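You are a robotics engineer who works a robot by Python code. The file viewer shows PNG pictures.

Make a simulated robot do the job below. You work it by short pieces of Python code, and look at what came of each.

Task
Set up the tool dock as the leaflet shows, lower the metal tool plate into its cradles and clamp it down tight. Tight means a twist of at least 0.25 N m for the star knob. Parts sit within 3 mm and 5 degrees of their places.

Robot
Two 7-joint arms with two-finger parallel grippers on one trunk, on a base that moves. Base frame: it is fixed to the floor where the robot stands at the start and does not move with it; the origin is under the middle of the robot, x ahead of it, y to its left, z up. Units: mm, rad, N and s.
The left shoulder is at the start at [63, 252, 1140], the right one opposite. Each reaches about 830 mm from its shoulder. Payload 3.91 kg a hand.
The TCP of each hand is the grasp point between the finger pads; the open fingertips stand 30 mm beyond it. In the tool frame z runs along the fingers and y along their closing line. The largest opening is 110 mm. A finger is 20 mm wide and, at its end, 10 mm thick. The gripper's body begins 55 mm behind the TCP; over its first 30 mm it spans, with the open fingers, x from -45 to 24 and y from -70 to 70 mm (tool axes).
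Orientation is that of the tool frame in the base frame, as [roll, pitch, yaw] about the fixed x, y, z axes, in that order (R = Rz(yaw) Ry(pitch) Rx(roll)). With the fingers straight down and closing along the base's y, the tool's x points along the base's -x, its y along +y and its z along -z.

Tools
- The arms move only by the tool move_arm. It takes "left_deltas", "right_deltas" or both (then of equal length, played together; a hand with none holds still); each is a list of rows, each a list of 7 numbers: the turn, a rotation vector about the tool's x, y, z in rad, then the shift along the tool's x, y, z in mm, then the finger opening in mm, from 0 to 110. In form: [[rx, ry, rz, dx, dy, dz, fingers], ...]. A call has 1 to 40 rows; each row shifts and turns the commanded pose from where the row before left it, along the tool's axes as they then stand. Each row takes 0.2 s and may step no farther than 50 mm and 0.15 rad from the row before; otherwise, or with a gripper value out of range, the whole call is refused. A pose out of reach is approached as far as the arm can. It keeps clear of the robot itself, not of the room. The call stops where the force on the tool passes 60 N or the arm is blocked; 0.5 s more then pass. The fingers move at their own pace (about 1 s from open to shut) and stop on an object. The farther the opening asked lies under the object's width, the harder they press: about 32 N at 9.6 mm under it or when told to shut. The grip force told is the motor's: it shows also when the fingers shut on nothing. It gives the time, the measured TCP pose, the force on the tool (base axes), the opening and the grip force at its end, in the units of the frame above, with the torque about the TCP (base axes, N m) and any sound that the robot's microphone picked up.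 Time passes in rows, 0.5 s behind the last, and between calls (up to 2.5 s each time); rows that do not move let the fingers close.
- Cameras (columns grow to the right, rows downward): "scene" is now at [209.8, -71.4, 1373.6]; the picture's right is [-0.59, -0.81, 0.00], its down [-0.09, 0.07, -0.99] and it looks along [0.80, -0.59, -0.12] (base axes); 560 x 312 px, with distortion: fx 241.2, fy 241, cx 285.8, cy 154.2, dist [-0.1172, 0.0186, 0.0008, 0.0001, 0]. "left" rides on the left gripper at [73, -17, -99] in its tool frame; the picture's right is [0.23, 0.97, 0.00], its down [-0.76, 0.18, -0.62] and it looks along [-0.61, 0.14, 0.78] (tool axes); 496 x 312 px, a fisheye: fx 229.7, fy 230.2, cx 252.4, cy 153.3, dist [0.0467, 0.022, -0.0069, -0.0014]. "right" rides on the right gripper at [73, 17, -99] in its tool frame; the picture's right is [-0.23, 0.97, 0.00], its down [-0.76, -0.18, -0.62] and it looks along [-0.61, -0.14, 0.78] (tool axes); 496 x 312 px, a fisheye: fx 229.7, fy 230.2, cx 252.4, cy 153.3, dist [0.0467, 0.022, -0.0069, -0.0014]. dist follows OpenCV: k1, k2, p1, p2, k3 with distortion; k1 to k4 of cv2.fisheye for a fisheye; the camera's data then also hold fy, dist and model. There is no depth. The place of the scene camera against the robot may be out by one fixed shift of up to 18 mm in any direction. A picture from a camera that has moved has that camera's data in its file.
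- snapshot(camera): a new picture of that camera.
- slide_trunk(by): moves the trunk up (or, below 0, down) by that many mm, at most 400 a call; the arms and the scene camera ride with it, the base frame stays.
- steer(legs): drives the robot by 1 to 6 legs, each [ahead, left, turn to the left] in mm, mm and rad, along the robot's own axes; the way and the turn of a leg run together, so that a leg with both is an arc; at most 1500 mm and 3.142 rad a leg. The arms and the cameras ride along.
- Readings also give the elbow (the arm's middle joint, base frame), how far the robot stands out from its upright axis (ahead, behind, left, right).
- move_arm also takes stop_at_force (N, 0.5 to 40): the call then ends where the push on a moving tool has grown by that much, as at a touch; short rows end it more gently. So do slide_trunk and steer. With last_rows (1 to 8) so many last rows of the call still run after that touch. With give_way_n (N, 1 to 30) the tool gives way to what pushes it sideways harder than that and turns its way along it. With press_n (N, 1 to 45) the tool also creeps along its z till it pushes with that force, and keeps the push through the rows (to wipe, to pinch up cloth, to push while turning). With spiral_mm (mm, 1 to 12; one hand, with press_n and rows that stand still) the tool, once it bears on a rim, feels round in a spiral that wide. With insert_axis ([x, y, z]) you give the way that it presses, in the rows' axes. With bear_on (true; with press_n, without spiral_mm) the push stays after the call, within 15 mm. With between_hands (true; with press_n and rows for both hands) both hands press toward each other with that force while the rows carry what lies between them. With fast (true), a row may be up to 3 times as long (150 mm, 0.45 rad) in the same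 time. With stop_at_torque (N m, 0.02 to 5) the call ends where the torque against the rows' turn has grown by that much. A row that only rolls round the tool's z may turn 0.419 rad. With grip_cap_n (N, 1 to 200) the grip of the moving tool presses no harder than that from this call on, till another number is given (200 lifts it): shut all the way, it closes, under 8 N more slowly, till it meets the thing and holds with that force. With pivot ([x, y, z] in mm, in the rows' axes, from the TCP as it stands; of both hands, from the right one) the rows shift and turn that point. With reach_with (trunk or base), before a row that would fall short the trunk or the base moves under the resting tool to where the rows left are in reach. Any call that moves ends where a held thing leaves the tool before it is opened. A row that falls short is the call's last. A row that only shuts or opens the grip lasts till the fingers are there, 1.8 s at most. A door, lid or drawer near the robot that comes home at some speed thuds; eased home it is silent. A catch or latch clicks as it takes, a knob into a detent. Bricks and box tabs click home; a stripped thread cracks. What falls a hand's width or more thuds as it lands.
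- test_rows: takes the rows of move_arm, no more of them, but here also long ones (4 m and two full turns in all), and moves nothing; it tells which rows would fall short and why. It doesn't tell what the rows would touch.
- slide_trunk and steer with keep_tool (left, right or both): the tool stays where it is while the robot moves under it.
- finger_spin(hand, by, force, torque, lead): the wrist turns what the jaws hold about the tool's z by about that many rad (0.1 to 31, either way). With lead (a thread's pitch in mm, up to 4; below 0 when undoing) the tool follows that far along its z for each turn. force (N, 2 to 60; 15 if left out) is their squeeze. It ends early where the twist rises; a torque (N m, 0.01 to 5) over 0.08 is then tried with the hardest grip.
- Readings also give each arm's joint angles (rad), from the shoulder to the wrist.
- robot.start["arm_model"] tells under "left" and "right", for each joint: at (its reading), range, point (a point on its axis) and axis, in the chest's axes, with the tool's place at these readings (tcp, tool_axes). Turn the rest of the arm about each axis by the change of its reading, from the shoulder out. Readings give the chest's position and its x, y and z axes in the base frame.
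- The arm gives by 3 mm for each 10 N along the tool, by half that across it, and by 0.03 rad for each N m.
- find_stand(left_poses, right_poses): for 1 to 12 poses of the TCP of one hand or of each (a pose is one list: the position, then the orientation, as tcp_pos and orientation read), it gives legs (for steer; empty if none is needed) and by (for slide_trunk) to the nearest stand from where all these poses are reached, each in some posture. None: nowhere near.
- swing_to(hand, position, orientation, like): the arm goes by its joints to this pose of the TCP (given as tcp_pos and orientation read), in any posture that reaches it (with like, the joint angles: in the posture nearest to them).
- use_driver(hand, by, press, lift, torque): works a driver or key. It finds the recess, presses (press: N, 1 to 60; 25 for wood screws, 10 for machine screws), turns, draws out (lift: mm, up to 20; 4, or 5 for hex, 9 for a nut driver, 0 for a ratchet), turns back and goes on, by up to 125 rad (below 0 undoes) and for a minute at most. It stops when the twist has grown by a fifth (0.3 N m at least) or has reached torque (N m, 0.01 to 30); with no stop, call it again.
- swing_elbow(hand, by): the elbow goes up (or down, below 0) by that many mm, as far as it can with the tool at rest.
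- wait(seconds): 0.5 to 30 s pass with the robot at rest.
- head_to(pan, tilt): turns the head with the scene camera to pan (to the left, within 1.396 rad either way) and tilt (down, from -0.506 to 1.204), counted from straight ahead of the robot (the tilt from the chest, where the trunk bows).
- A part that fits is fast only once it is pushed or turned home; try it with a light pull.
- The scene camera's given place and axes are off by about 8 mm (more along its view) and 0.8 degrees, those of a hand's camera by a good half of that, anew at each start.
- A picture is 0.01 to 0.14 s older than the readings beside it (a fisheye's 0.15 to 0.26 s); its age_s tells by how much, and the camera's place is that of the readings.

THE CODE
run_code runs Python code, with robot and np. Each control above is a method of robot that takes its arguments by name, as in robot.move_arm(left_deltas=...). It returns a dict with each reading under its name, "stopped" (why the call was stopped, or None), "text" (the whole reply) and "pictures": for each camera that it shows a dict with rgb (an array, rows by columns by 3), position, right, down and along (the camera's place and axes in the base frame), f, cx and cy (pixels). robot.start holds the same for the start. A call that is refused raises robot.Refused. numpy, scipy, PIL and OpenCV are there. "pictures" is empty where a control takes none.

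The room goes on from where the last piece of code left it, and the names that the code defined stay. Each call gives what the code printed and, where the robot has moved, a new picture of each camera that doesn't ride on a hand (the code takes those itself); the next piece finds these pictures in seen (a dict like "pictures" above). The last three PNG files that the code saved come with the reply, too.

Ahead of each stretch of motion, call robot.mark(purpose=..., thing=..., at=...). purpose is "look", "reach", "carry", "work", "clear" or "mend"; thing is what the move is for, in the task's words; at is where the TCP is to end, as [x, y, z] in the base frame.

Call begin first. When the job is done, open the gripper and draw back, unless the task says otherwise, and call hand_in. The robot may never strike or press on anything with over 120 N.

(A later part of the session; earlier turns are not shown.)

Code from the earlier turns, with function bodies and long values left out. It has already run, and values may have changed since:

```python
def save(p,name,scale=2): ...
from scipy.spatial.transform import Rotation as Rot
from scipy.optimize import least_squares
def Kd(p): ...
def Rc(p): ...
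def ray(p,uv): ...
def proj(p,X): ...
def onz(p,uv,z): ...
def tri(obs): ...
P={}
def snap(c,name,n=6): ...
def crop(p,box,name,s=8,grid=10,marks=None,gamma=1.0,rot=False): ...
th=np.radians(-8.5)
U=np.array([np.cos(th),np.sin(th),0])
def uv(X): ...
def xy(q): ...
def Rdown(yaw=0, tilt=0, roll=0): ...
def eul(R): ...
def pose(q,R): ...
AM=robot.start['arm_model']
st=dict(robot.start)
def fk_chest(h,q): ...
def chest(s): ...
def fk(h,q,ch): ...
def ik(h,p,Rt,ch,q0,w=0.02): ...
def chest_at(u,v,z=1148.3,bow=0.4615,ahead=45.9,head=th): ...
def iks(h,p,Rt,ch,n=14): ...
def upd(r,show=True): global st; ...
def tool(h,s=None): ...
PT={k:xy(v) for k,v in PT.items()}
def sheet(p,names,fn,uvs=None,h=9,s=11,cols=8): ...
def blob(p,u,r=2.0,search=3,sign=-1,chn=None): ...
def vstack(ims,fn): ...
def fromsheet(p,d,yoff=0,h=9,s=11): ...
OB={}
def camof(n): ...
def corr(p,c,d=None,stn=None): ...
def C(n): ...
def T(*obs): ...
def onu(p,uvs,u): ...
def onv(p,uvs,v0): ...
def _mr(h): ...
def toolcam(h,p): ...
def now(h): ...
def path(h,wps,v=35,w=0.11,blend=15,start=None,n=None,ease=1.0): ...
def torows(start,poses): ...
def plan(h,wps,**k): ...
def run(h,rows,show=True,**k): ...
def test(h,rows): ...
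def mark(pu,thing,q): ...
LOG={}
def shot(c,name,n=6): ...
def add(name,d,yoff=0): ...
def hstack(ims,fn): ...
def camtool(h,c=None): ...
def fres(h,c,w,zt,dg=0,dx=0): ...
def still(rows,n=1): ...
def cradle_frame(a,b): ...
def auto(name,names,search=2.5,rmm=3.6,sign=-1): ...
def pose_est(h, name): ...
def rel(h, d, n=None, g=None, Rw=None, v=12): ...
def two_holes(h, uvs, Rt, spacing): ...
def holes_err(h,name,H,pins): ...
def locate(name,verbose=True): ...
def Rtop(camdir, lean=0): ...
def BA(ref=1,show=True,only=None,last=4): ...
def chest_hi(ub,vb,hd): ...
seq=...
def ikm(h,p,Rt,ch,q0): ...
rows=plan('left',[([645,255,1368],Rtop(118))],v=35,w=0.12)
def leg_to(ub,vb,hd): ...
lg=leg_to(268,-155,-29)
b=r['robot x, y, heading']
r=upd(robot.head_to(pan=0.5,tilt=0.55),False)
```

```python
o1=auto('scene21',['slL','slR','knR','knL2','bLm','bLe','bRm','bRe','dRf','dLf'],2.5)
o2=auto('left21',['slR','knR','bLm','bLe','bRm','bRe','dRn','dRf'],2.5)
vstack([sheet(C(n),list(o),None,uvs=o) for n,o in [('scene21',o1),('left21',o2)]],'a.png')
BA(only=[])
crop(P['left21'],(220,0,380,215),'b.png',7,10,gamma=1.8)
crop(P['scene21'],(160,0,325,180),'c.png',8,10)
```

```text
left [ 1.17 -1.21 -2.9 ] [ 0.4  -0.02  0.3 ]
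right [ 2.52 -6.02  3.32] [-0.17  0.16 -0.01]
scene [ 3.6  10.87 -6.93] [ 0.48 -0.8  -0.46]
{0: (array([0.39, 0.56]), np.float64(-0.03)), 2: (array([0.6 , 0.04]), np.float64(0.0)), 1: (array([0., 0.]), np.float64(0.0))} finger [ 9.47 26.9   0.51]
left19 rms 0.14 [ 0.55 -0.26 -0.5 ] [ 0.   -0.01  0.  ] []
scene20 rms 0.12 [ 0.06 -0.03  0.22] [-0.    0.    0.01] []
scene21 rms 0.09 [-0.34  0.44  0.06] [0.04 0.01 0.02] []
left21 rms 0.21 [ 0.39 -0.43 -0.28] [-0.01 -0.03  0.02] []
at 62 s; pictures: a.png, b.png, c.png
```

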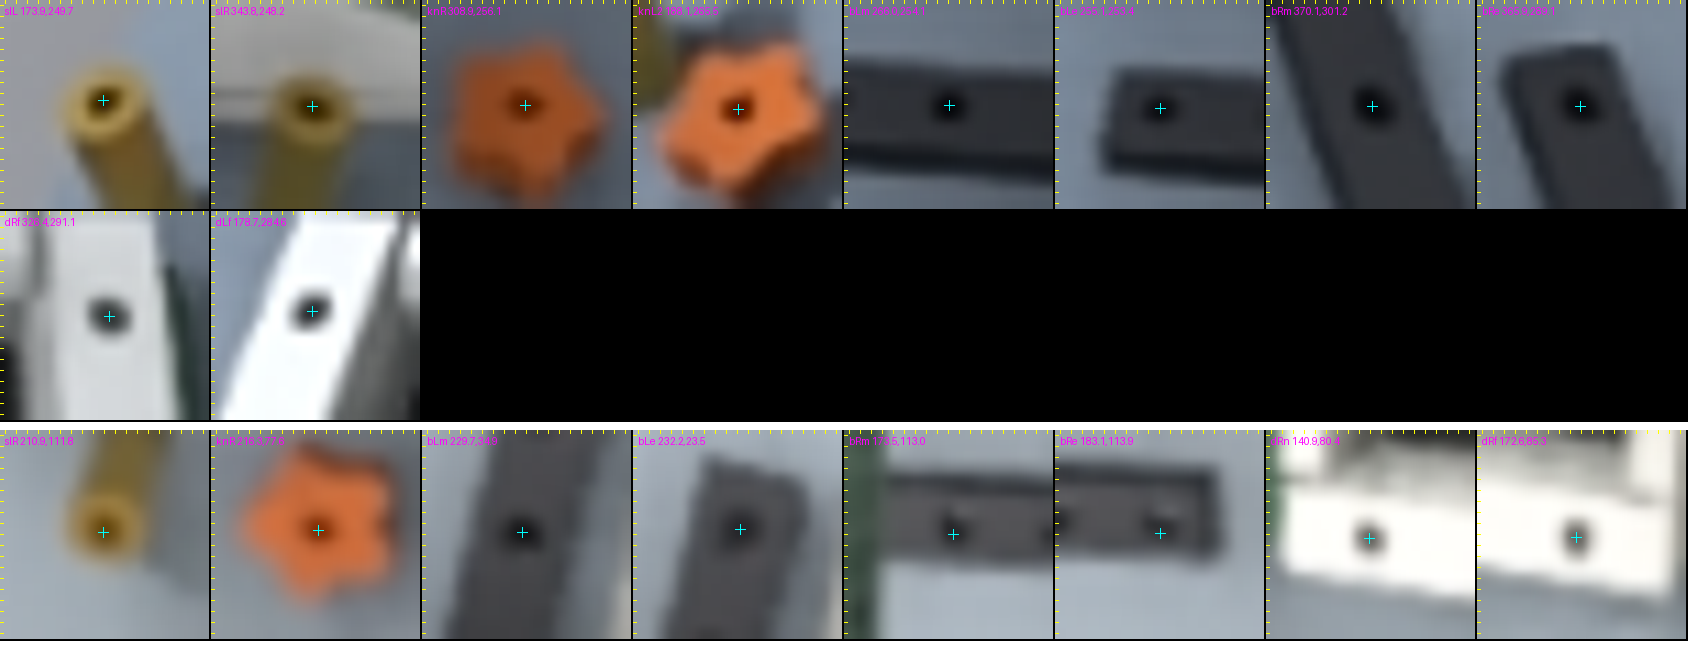

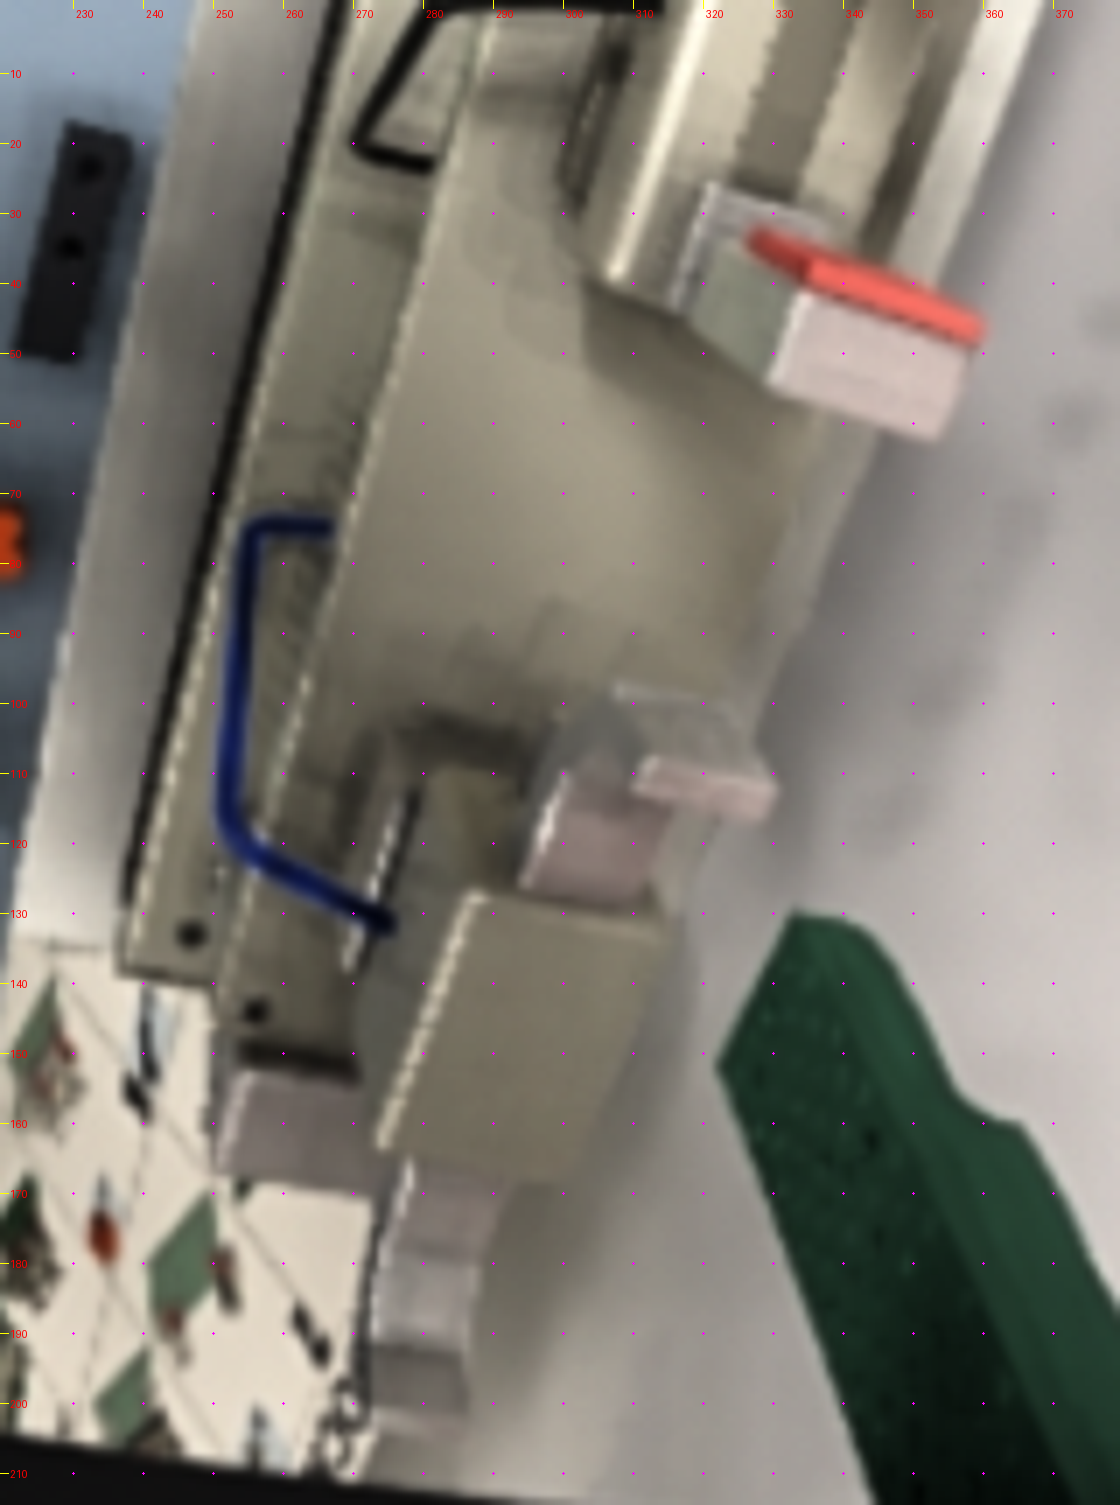

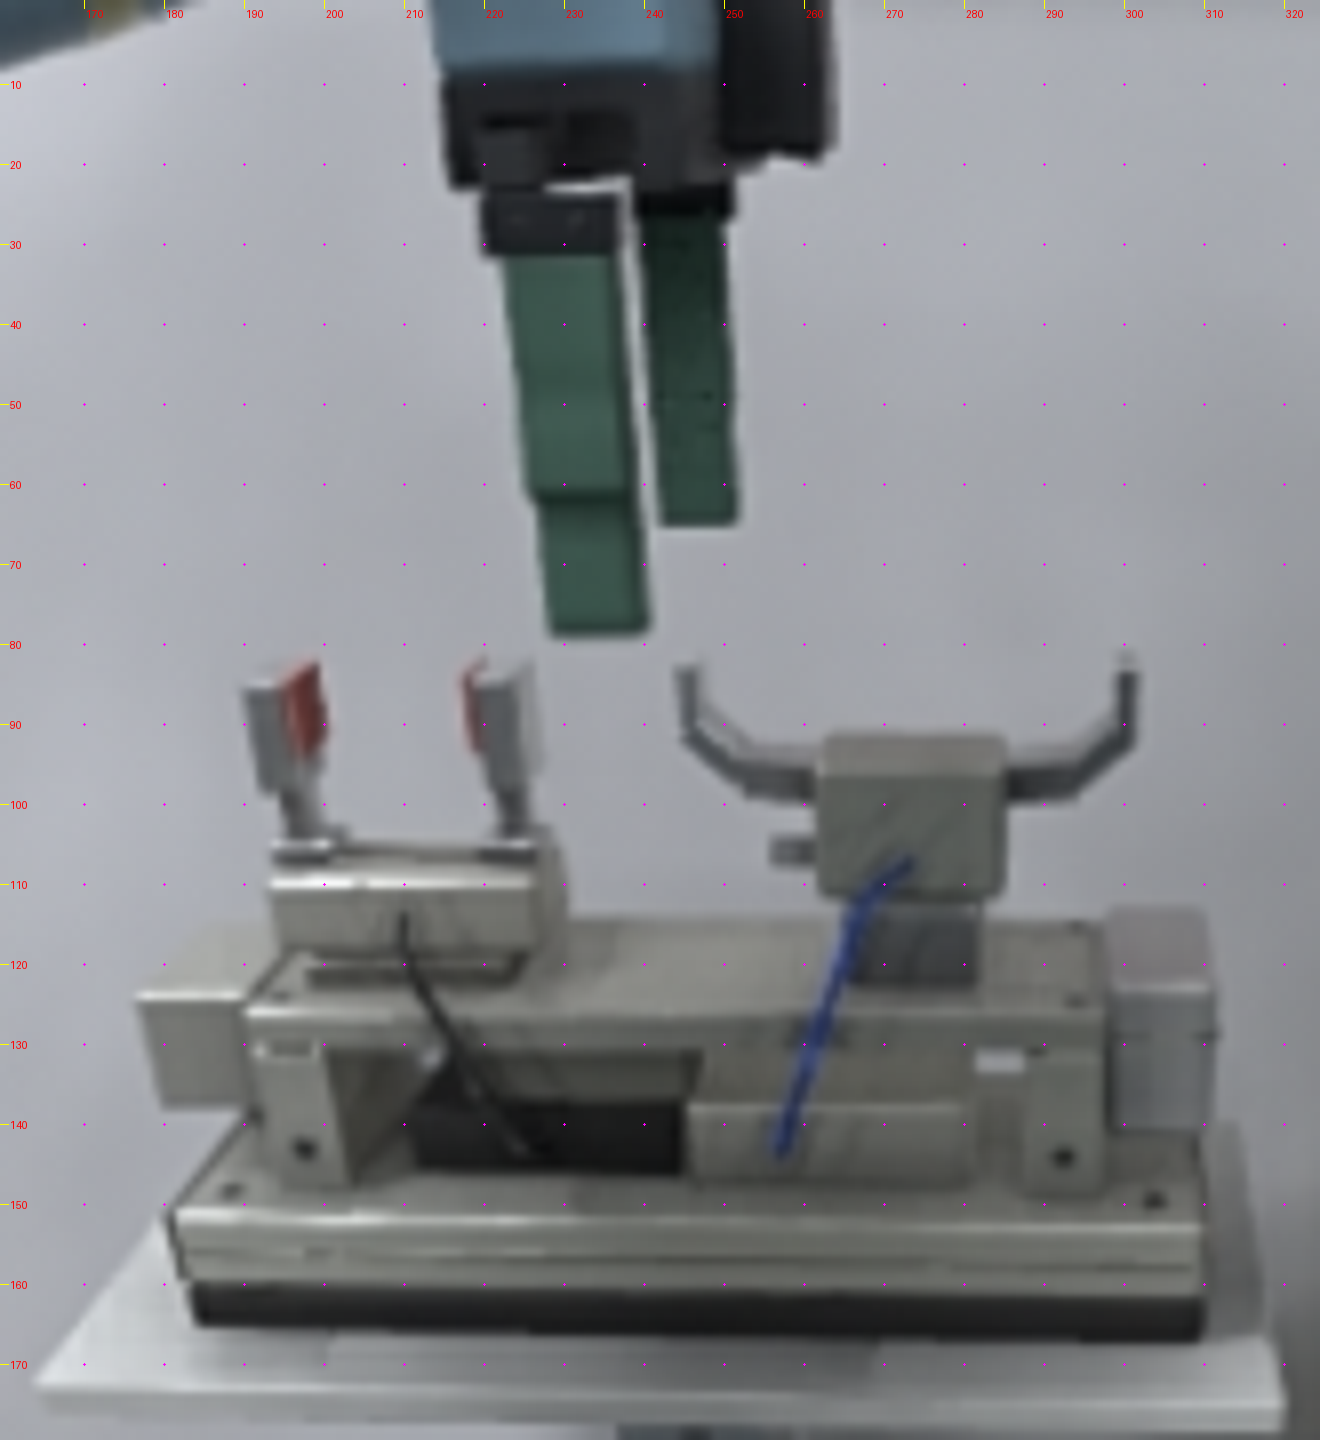

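```python
a,b='scene21','left21'
for nm,o in {
'base screw R':[(a,(303.8,149.5)),(b,(246.9,133.1)),('scene5',(299.8,94.3))],
'bridge screw R':[(a,(294,124.5)),(b,(256,144.1)),('scene5',(288.7,65.7))],
'base screw L':[(a,(188.4,148.2)),('scene5',(168.8,101))],
'base FR top':[(a,(310.3,152.5)),(b,(236,138.3)),('scene5',(308.3,96.5))],
'horn block TL':[(a,(261.5,96.3)),(b,(286.5,126.7)),('scene5',(251.8,32.8))],
'horn block TR':[(a,(285.3,96.5)),(b,(273,164)),('scene5',(277,32.3))],
'horn block back L':[(a,(262.5,91.2)),(b,(315.5,133.5))],
'horn tip front':[(a,(245.3,83)),(b,(311,110.5)),('scene5',(233.3,19))],
'pf inner corner':[(a,(223.7,85)),(b,(329,54.3))],
'blue bend':[(a,(266.7,113)),(b,(252.5,119.5)),('scene5',(260.5,49))],
'blue low':[(a,(257,144)),(b,(255.3,74.5)),('scene5',(248.8,89))],
'blue top':[(a,(273.3,107.3)),(b,(275.3,131.7)),('scene5',(264.8,47))],
}.items(): print(nm,T(*o))
l21=C('left21'); s21=C('scene21')
zb=T((a,(294,124.5)),(b,(256,144.1)),('scene5',(288.7,65.7)))[0][2]; zt=T((a,(303.8,149.5)),(b,(246.9,133.1)),('scene5',(299.8,94.3)))[0][2]
print('bridge front',uv(onz(l21,[(289,1),(276.5,48),(267.5,80),(250.5,142)],zb)))
print('bridge back',uv(onz(l21,[(337,59),(332,74),(327,88),(353,9)],zb)))
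print('bridge scene',uv(onz(s21,[(190,125.7),(297.5,126.3),(235,114.2),(260,114.3),(290,114.5)],zb)))
print('base front',uv(onz(l21,[(269,1),(258.5,47),(248,92),(236.3,137)],zt)))
print('base back',uv(onz(l21,[(343.5,63),(336,81),(329,98),(367,5)],zt)))
print('base scene',uv(onz(s21,[(180.3,151),(310.3,152.5)],zt)))
print('horn tip',uv(onz(l21,[(312,107.8),(330.3,111.3),(310,112.8),(328.3,116.8)],1306)))
print('pfinger',uv(onz(l21,[(329,54.3),(353.5,62.5),(335,36.3),(360,45)],1304)))
print(uv(pose_est('left','left21')[0]))
```

```text
base screw R (array([ 872.3, -199.2, 1161.8]), [array([-0.2,  0.1]), array([0. , 0.2]), array([ 0.1, -0.1])])
bridge screw R (array([ 880.9, -176.5, 1219.5]), [array([-0. ,  0.2]), array([0.1, 0.1]), array([-0. , -0.2])])
base screw L (array([ 878.7,   71.2, 1159.8]), [array([0.1, 0. ]), array([-0.1, -0. ])])
base FR top (array([ 857.1, -213.3, 1161.9]), [array([-0. ,  0.6]), array([0.1, 0.5]), array([-0.3, -0.3])])
horn block TL (array([ 893.9, -106.9, 1280.3]), [array([-0. , -0.5]), array([-0.3, -0. ]), array([0. , 0.5])])
horn block TR (array([ 893.9, -156.3, 1280. ]), [array([-0.5, -0.5]), array([-0.2,  0.2]), array([0.5, 0.6])])
horn block back L (array([ 924.6, -106.4, 1281.7]), [array([ 0.2, -0.2]), array([-0. , -0.6])])
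horn tip front (array([ 901.3,  -73.1, 1306.2]), [array([-0. , -0.1]), array([-0.1,  0.3]), array([-0.1,  0.2])])
pf inner corner (array([ 900.7,  -26.3, 1302.4]), [array([-0.2,  0.1]), array([0. , 0.5])])
blue bend (array([ 863.3, -120.6, 1254.1]), [array([ 0.5, -0.3]), array([-0.2, -0.2]), array([-0.4,  0.3])])
blue low (array([ 862.5,  -95.1, 1180.3]), [array([-0.1,  0.2]), array([0.1, 0. ]), array([ 0.1, -0.2])])
blue top (array([ 892. , -130.9, 1254.7]), [array([-0.3,  0.3]), array([0.1, 0.5]), array([ 0.1, -0.1])])
bridge front [[ 874.06    3.77 1219.5 ]
 [ 874.18  -47.46 1219.5 ]
 [ 873.67  -85.62 1219.5 ]
 [ 872.81 -174.48 1219.5 ]]
bridge back [[ 943.83  -41.28 1219.5 ]
 [ 944.63  -59.85 1219.5 ]
 [ 945.15  -78.   1219.5 ]
 [ 941.61   16.73 1219.5 ]]
bridge scene [[ 875.32   54.08 1219.5 ]
 [ 872.73 -183.95 1219.5 ]
 [ 942.27  -34.16 1219.5 ]
 [ 941.45  -95.32 1219.5 ]
 [ 940.85 -167.64 1219.5 ]]
base front [[ 859.07   -1.56 1161.8 ]
 [ 859.72  -62.49 1161.8 ]
 [ 859.57 -129.19 1161.8 ]
 [ 856.84 -209.78 1161.8 ]]
base back [[ 980.33  -53.44 1161.8 ]
 [ 979.74  -82.03 1161.8 ]
 [ 979.56 -110.39 1161.8 ]
 [ 983.     32.56 1161.8 ]]
base scene [[ 862.23   84.5  1161.8 ]
 [ 859.73 -213.5  1161.8 ]]
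horn tip [[ 901.38  -70.38 1306.  ]
 [ 917.79  -69.6  1306.  ]
 [ 901.34  -75.13 1306.  ]
 [ 918.13  -74.9  1306.  ]]
pfinger [[ 899.9   -25.7  1304.  ]
 [ 921.1   -25.88 1304.  ]
 [ 899.63  -11.69 1304.  ]
 [ 920.76  -11.59 1304.  ]]
[ 851.46  -75.91 1369.04]
at 62 s; pictures: none, as the robot has not moved
```

```python
p,Rm=pose_est('left','left21')
def ontool(cam,uvs,p,Rm,ax,val):
    v=np.atleast_2d(ray(cam,uvs))@Rm; o=Rm.T@(cam['position']-p); t=(val-o[ax])/v[:,ax]; return o+v*t[:,None]
print('near tip',ontool(s21,[(228,79),(241,78.7)],p,Rm,1,-64))
print('far tip',ontool(s21,[(242,65.3),(251.8,65.2)],p,Rm,1,54.5))
for y in [-60,-55,-50]: print('rail near',y,ontool(s21,[(215.7,23.2),(248.5,21.5),(214.5,9),(249,8)],p,Rm,1,y).round(1).tolist())
print('finger block',ontool(s21,[(219.5,31.3),(237,31),(219.3,23.5)],p,Rm,1,-70))
for y in [-25,0,25]: print('box',y,ontool(s21,[(262,19.8),(263.7,12)],p,Rm,1,y).round(1).tolist())
ct=camtool('left')
print('rail edge seen by the hand camera',ontool(ct,[(91,179.5),(250,208),(401,219)],np.zeros(3),np.eye(3),0,24))
pr,Rr=tool('right',LOG['scene19']); s19=C('scene19')
mk=[pr+Rr@np.array(a) for a in [(-45,-20,-55),(-45,20,-55),(-45,-20,-70),(-45,20,-70),(-24,-55,-55),(-24,55,-55),(-10,40,30),(-10,-40,30),(10,40,30),(10,-40,30)]]
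crop(s19,(400,100,520,220),'a.png',9,10,marks=proj(s19,mk),gamma=0.6)
crop(P['scene21'],(200,0,280,90),'b.png',12,10,gamma=0.5)
```

```text
near tip [[  8.82 -64.    26.56]
 [-12.63 -64.    26.33]]
far tip [[  8.42  54.5   27.51]
 [-11.94  54.5   27.55]]
rail near -60 [[19.8, -60.0, -57.6], [-30.0, -60.0, -58.6], [19.3, -60.0, -77.3], [-31.9, -60.0, -77.0]]
rail near -55 [[21.2, -55.0, -57.5], [-29.2, -55.0, -58.4], [20.8, -55.0, -77.4], [-31.1, -55.0, -77.1]]
rail near -50 [[22.7, -50.0, -57.4], [-28.3, -50.0, -58.3], [22.2, -50.0, -77.5], [-30.3, -50.0, -77.2]]
finger block [[ 12.41 -70.   -46.54]
 [-13.84 -70.   -46.2 ]
 [ 11.49 -70.   -57.32]]
box -25 [[-46.1, -25.0, -59.8], [-49.3, -25.0, -71.4]]
box 0 [[-43.1, 0.0, -59.3], [-46.5, 0.0, -71.5]]
box 25 [[-40.2, 25.0, -58.8], [-43.8, 25.0, -71.7]]
rail edge seen by the hand camera [[ 24.   -53.35 -59.57]
 [ 24.    -5.05 -59.05]
 [ 24.    53.64 -57.33]]
at 62 s; pictures: a.png, b.png
```

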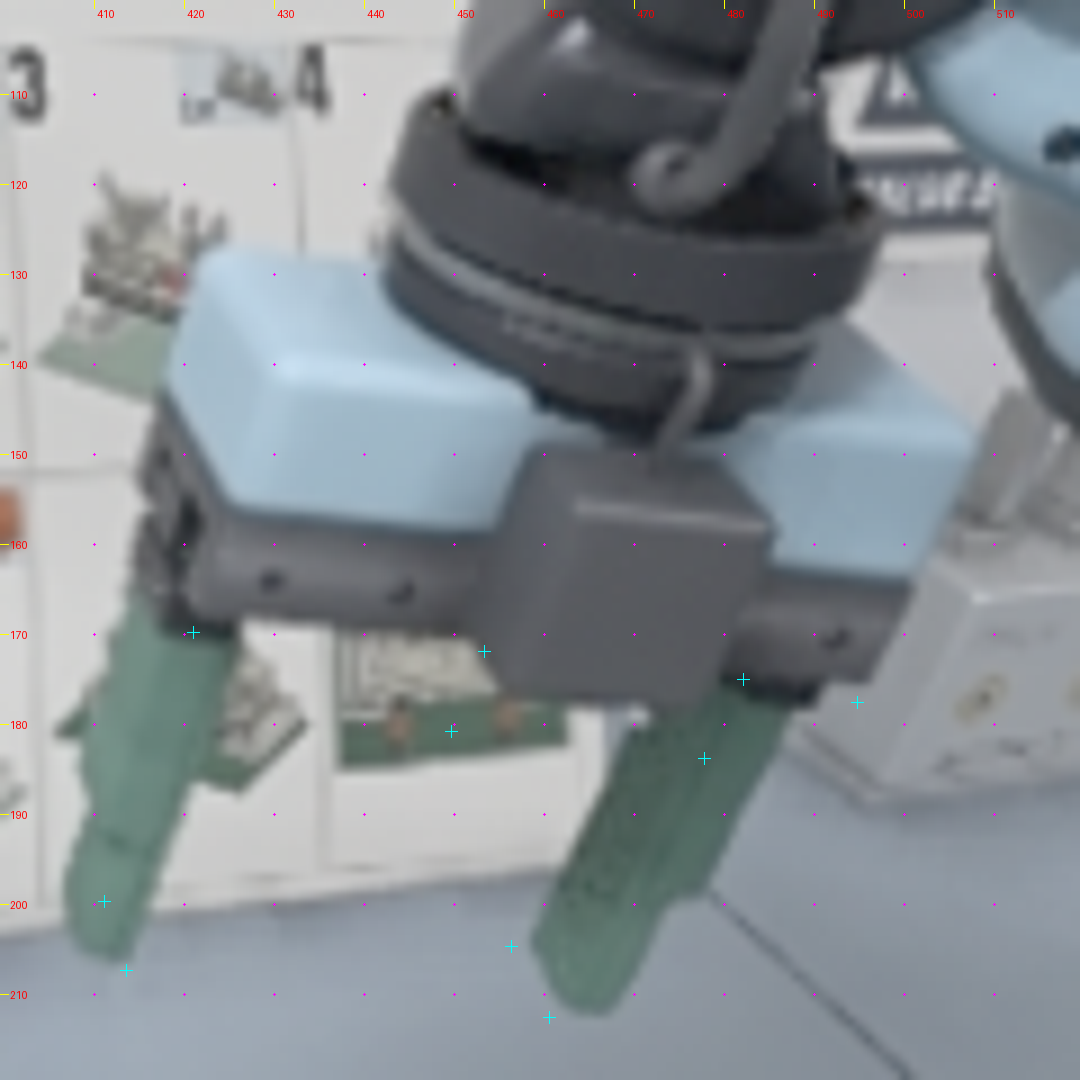

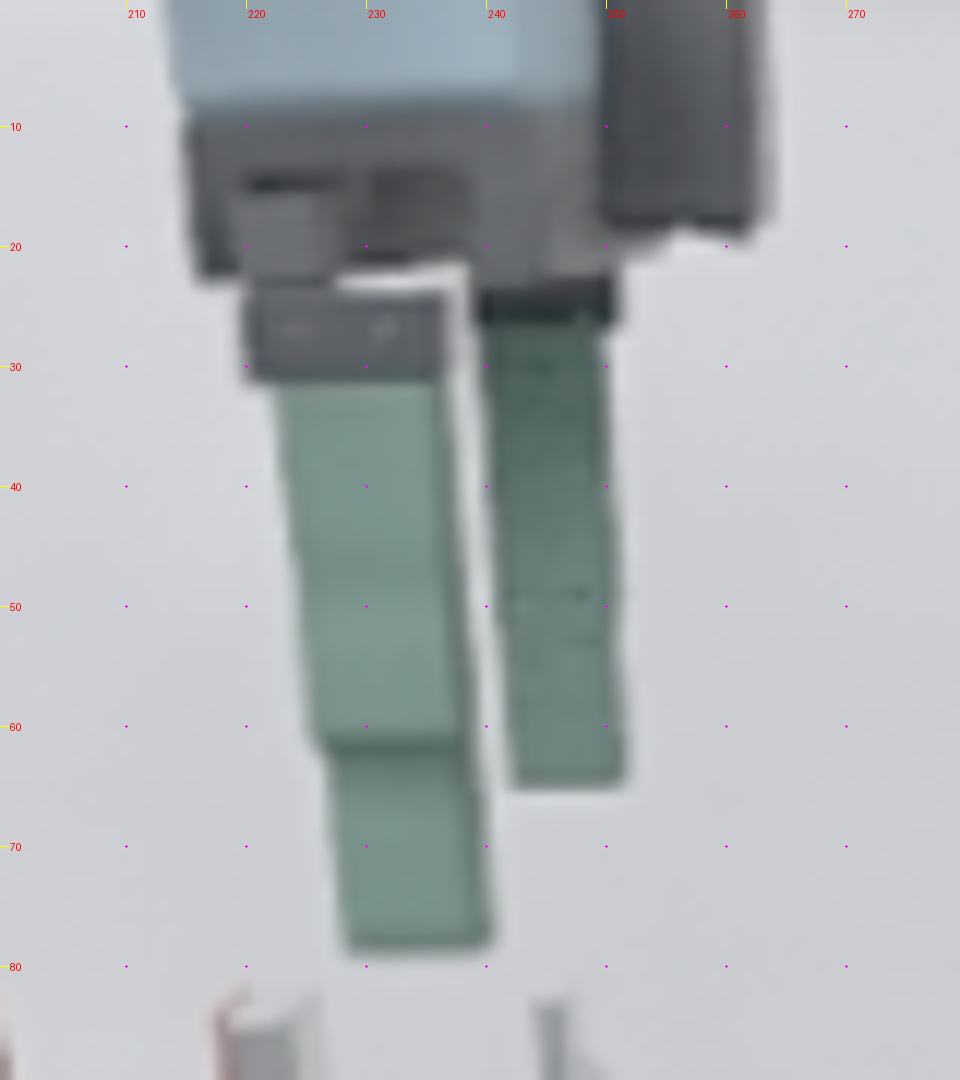

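```python
al=np.radians(15)
RP=Rot.from_euler('z',np.radians(-0.45)).as_matrix()@Rot.from_rotvec(U*al).as_matrix()@Rtop(90)
print(uv(RP.T))
zax=uv(RP[:,2]); gP=np.array([909.0,-78.5,1209.5])-27*zax; print(gP)
p,Rm=pose_est('left','left21')
mark('reach','metal tool plate',gP)
rows=plan('left',[(gP+[-3,-8,122],RP,104),(gP-28*zax+[0,-1,0],RP,104)],v=28,blend=12,start=(p,Rm))
test('left',rows)
r=run('left',still(rows))
shot('left','left22'); shot('scene','scene22')
crop(P['left22'],(80,0,430,235),'a.png',4,10,gamma=1.3); crop(P['scene22'],(205,40,325,150),'b.png',11,10,gamma=0.7)
```

```text
[[ 0.01  0.97  0.26]
 [ 1.   -0.01  0.  ]
 [ 0.    0.26 -0.97]]
[ 908.95  -85.49 1235.58]
8 rows: every row is in reach
t 63.7 stopped: None
  >> left joints allow a turn about the tool's z of: [5.411, -0.698]
  left uvz [ 908.3  -93.6 1263.1] F [-0.5 -0.2  0.2] T [ 0.01 -0.01 -0.01] gap 103.8 grip 0.0 q [ 2.38  0.55 -2.17  1.09 -1.17  1.83  2.42]
  right uvz [ 533.9 -650.3 1167.6] F [ 1.   0.1 -1.4] T [0.01 0.   0.04] gap 80.1 grip 0.1 q [ 1.66  0.88 -1.12  1.68 -1.58  1.96  1.14]
at 64 s; pictures: scene, a.png, b.png
```

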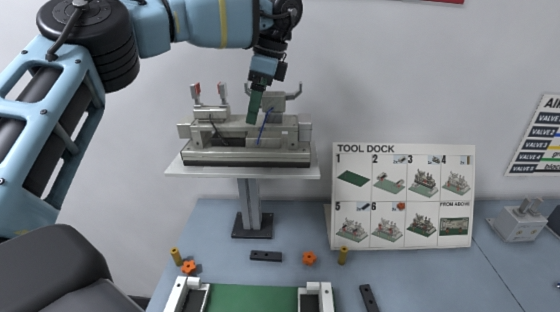

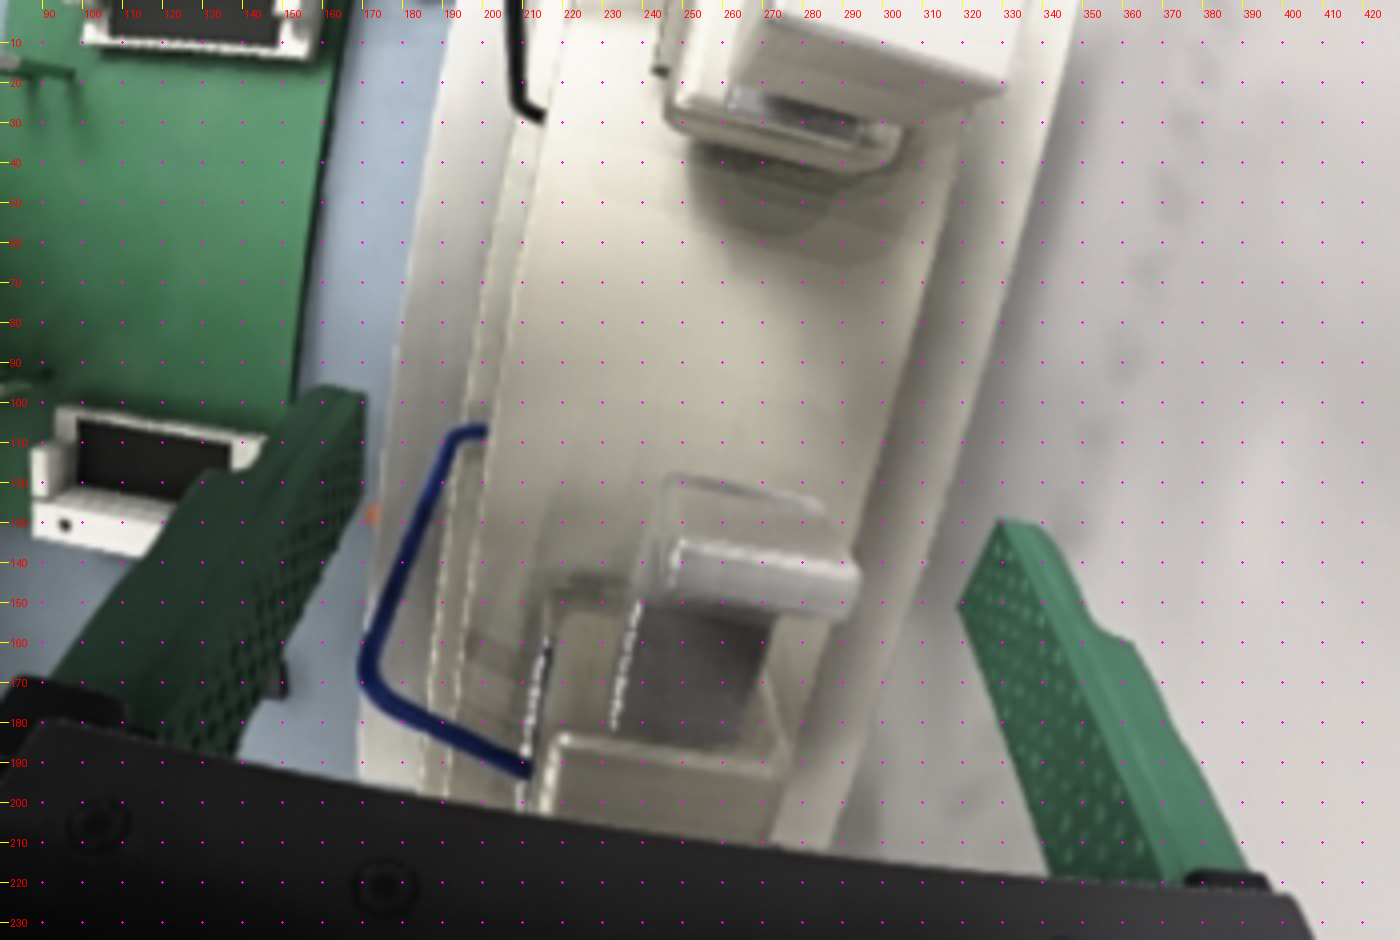

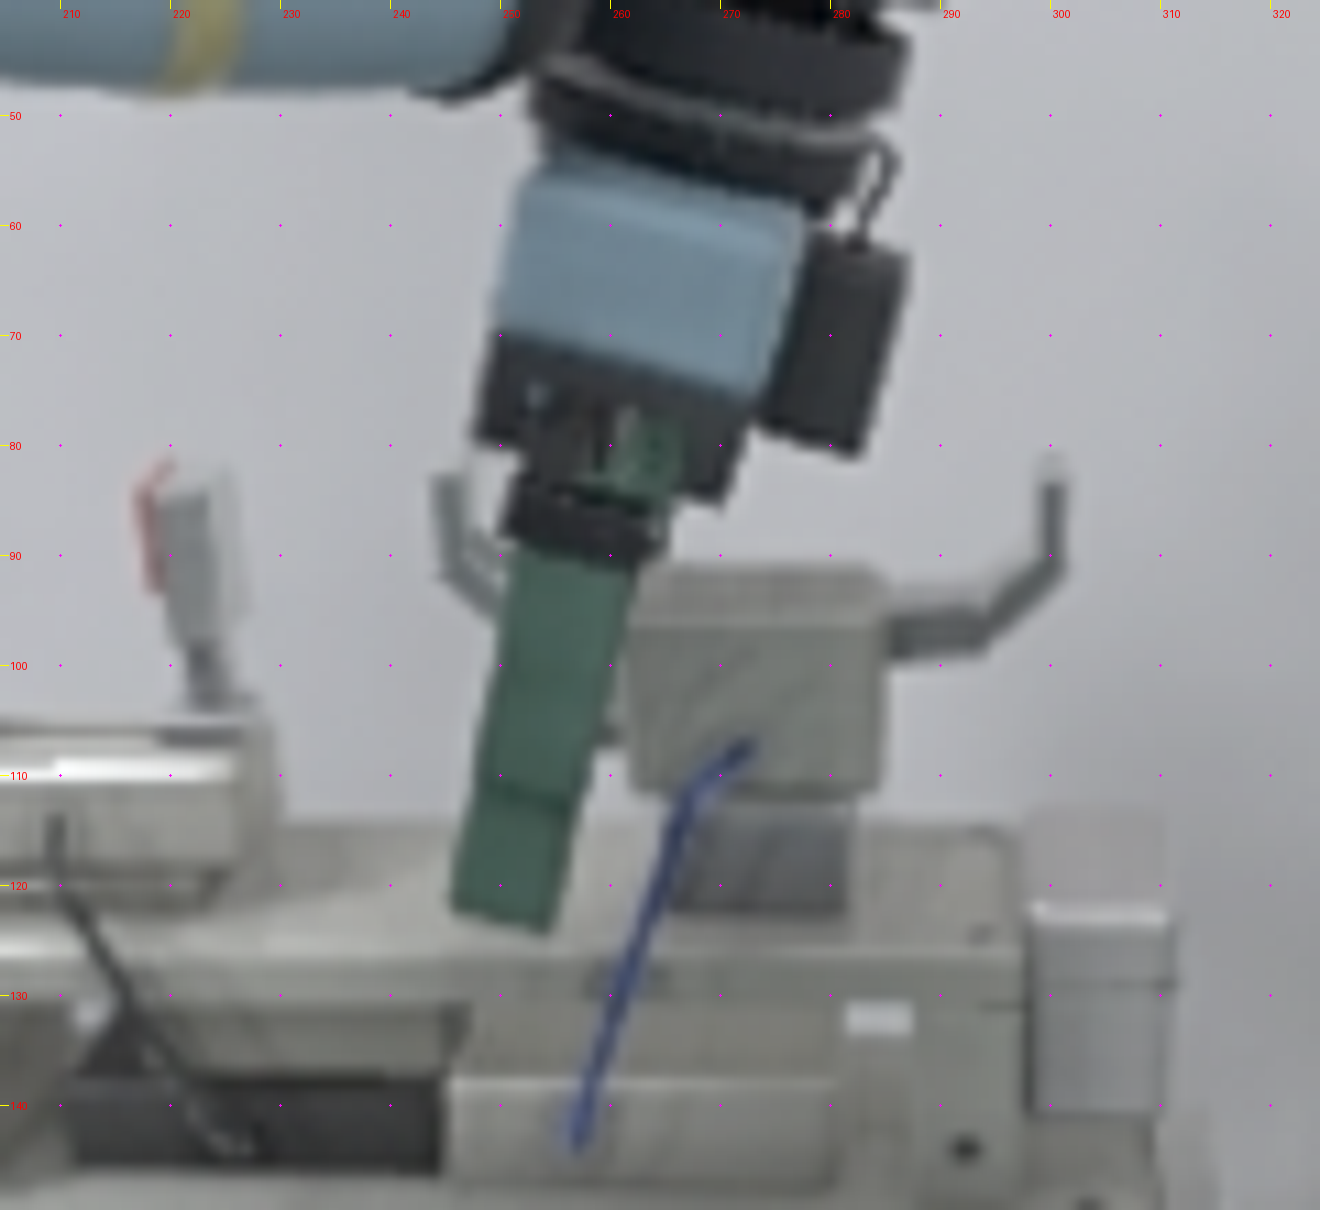

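```python
auto('scene22',['slL','slR','knR','knL2','bLm','bLe','bRm','bRe','dRf','dLf'],2.5); locate('scene22')
PT['hbTL']=xy([893.9,-106.9,1280.3]); PT['blow']=xy([862.5,-95.1,1180.3]); PT['btop']=xy([892,-130.9,1254.7])
OB['left22']={'dRn':blob(P['left22'],(95.6,130.6),1.4,1),'hbTL':np.array([218.5,182.7])}
locate('left22'); OB['left22'].pop('hbTL')
l22=C('left22'); s22=C('scene22'); p,Rm=pose_est('left','left22'); print(uv(p),np.degrees(uv(Rot.from_matrix(Rm@RP.T).as_rotvec())))
print('horn tip',uv(onz(l22,[(248.5,134),(294,140.5),(245.5,148),(291,154.5)],1306)))
print('bridge front',uv(onz(l22,[(220,8),(207.5,75),(200,125),(191,198)],1219.5)))
print('bridge back',uv(onz(l22,[(322,29),(312,70),(299,115),(281,172)],1219.5)))
print('base front',uv(onz(l22,[(208.5,32),(200,75),(191,135),(185,195)],1161.8)))
print('scene: rail corner',onu(s22,[(247.5,79.7),(270,85.7)],908.5-55),'box corner',onu(s22,[(282.7,81.3)],908.5-15),'block top',onu(s22,[(282,96)],893.9),'tips',onu(s22,[(245.3,122.5),(254.7,124.7)],908.5-60),'horn',onu(s22,[(246.5,83)],901.3))
```

```text
scene22 shift [ 0.32  0.28 -0.89] [0.02 0.07 0.01] res [-0.4 -0.4 -0.1 -0.2 -0.2 -0.2 -0.4 -0.3 -0.4 -0.1  2.7  2.1 -0.4 -0.3 -0.  -0.2 -0.2 -0.  -0.3 -0.2]
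left22 shift [-0.85 -0.81  0.57] [-0.02  0.03  0.  ] res [-0.1  0.1 -0.   0. ]
[ 908.34  -93.95 1263.01] [ 0.13  0.1  -0.1 ]
horn tip [[ 900.83  -70.79 1306.  ]
 [ 916.98  -70.1  1306.  ]
 [ 900.82  -75.99 1306.  ]
 [ 917.37  -75.47 1306.  ]]
bridge front [[ 874.12  -15.67 1219.5 ]
 [ 874.13  -61.76 1219.5 ]
 [ 874.19  -98.14 1219.5 ]
 [ 873.64 -162.73 1219.5 ]]
bridge back [[ 944.5   -13.2  1219.5 ]
 [ 944.59  -43.15 1219.5 ]
 [ 943.77  -77.05 1219.5 ]
 [ 942.32 -124.96 1219.5 ]]
base front [[ 861.45  -27.81 1161.8 ]
 [ 860.49  -68.2  1161.8 ]
 [ 859.78 -128.48 1161.8 ]
 [ 859.55 -201.58 1161.8 ]]
scene: rail corner [[ 853.5   -87.8  1322.86]
 [ 853.5  -129.99 1311.18]] box corner [[ 893.5  -152.97 1309.58]] block top [[ 893.9  -151.28 1278.28]] tips [[ 848.5   -77.6  1237.  ]
 [ 848.5   -96.55 1232.15]] horn [[ 901.3   -76.77 1304.25]]
at 64 s; pictures: none, as the robot has not moved
```

```python
r=run('left',rel('left',[0.7,7.7,-28.7],n=5,g=90),stop_at_force=3)
if r['stopped'] is None:
    r=run('left',[[0,0,0,0,0,0,0]])
shot('left','left23'); shot('scene','scene23')
crop(P['left23'],(80,0,430,235),'a.png',4,10,gamma=1.3); crop(P['scene23'],(205,50,325,170),'b.png',10,10,gamma=0.7)
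```

```text
t 65.8 stopped: stopped in row 5 (left hand): the force on the tool changed by as much as was asked; the commanded pose now lies on the row's line, as far along as the tool got
  >> left joints allow a turn about the tool's z of: [5.411, -0.524]
  >> stopped in row 5 (left hand): the force on the tool changed by as much as was asked; the commanded pose now lies on the row's line, as far along as the tool got
  left uvz [ 907.9  -86.1 1236.7] F [ 0.6  0.2 -0.1] T [-0.01  0.04  0.03] gap 89.7 grip 0.0 q [ 2.37  0.6  -2.18  1.17 -1.19  1.78  2.46]
  right uvz [ 533.8 -650.1 1167.6] F [ 0.1  0.3 -0.1] T [ 0.01 -0.01 -0.03] gap 80.1 grip 0.1 q [ 1.66  0.88 -1.12  1.68 -1.58  1.96  1.14]
at 66 s; pictures: scene, a.png, b.png
```

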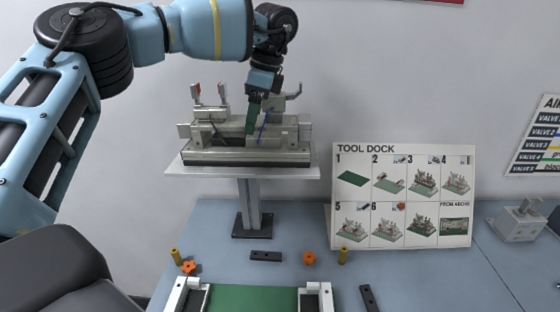

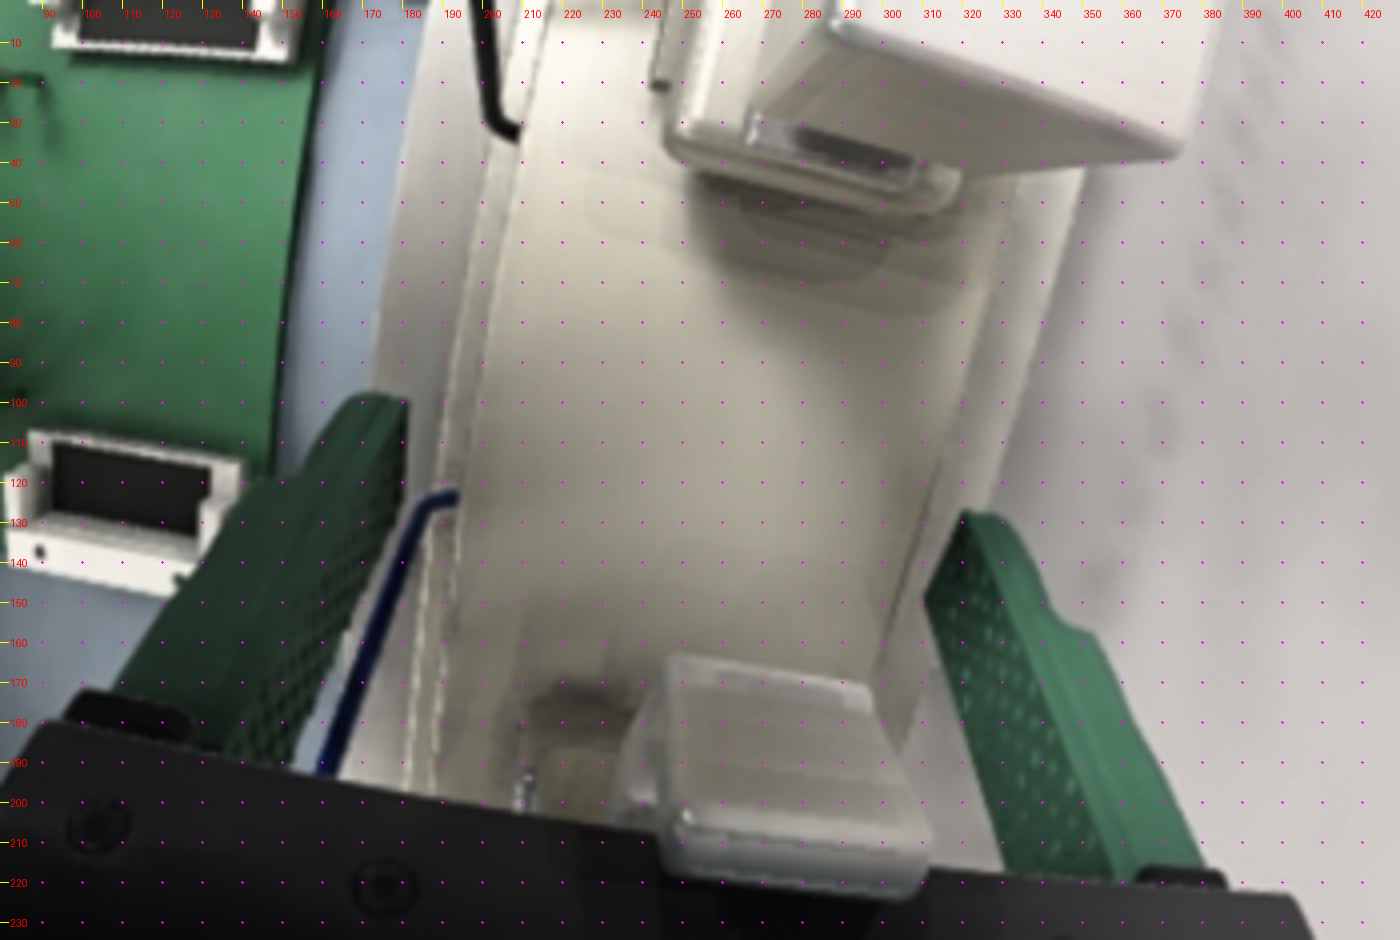

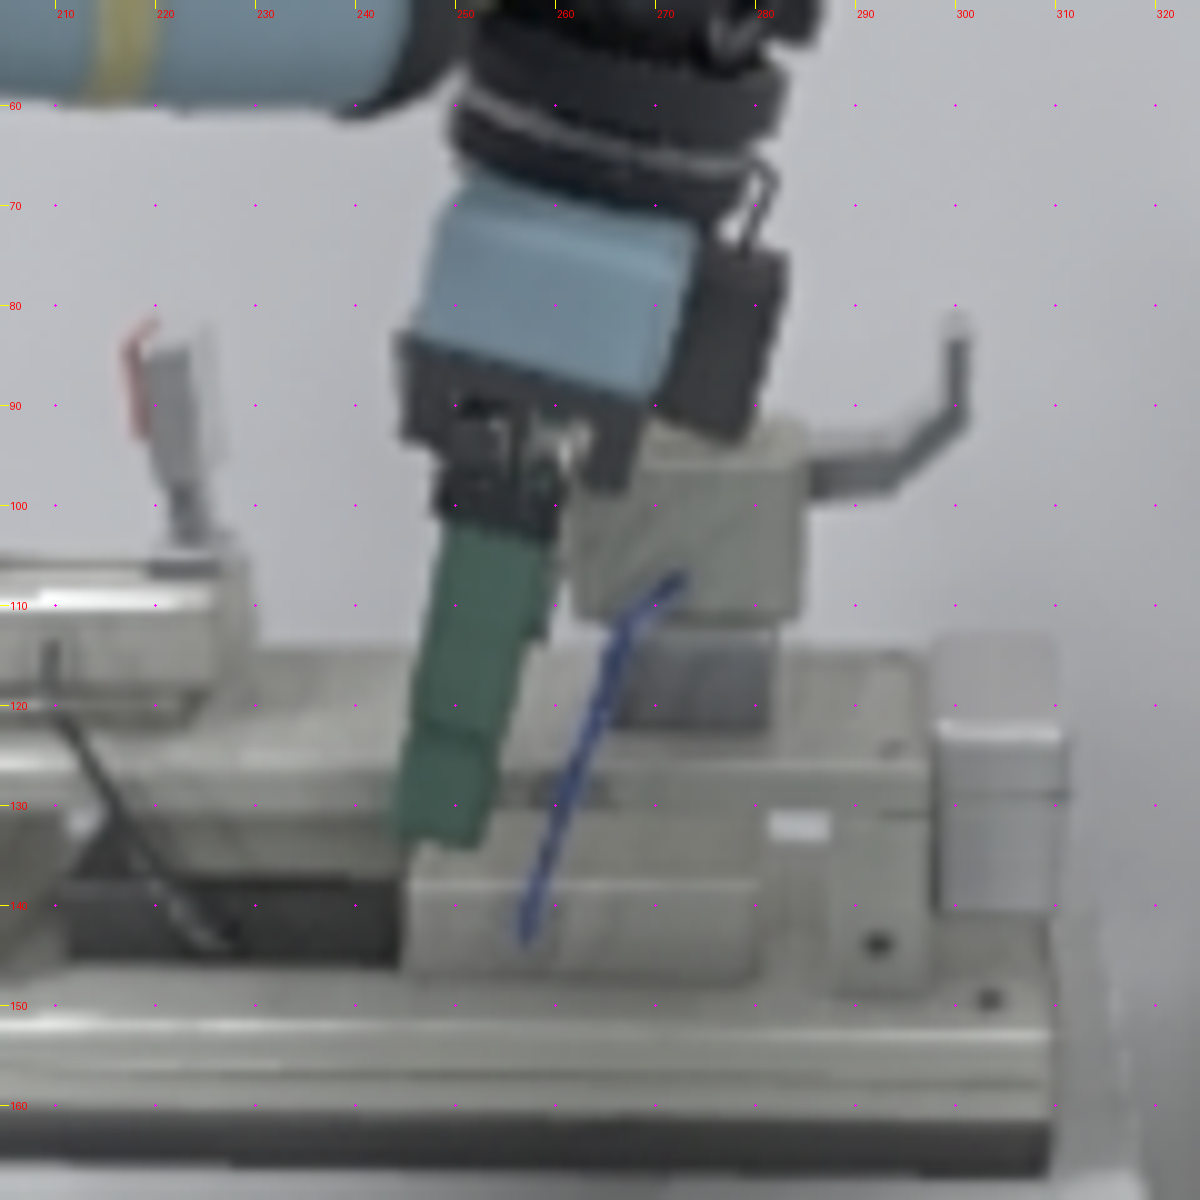

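```python
r=run('left',[[0,0,0,0,0,0,0]])
shot('left','left24')
mark('carry','metal tool plate',[636,-62,1000])
r=run('left',still(rel('left',[0,0,16],n=6),2))
shot('left','left25'); shot('scene','scene25')
crop(P['left25'],(80,0,430,235),'a.png',4,10,gamma=1.3); crop(P['scene25'],(160,50,330,185),'b.png',8,10,gamma=0.7)
```

```text
t 66.8 stopped: None
  >> left joints allow a turn about the tool's z of: [5.411, -0.524]
  left uvz [ 908.1  -85.  1236.9] F [ 3.1 -1.5  0.5] T [-0.03  0.04 -0.05] gap 71.8 grip 31.9 q [ 2.37  0.6  -2.18  1.17 -1.19  1.78  2.46]
  right uvz [ 534.2 -650.3 1167.6] F [-0.6 -0.1  0. ] T [-0.    0.01 -0.01] gap 80.1 grip 0.0 q [ 1.66  0.88 -1.12  1.68 -1.58  1.96  1.14]
t 69.5 stopped: stopped in row 8 (left hand): the held thing left the tool; the commanded pose is now the measured one
  >> left joints allow a turn about the tool's z of: [5.411, -0.524]
  >> stopped in row 8 (left hand): the held thing left the tool; the commanded pose is now the measured one
  left uvz [ 909.3  -87.4 1252.9] F [ 1.9 -1.  -1.5] T [ 0.01 -0.04 -0.03] gap 34.0 grip 32.0 q [ 2.38  0.58 -2.17  1.13 -1.19  1.81  2.44]
  right uvz [ 535.2 -649.7 1166.3] F [-0.3 -0.1 -0.3] T [-0.02 -0.    0.  ] gap 80.1 grip 0.0 q [ 1.66  0.88 -1.12  1.68 -1.58  1.96  1.14]
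at 69 s; pictures: scene, a.png, b.png
```

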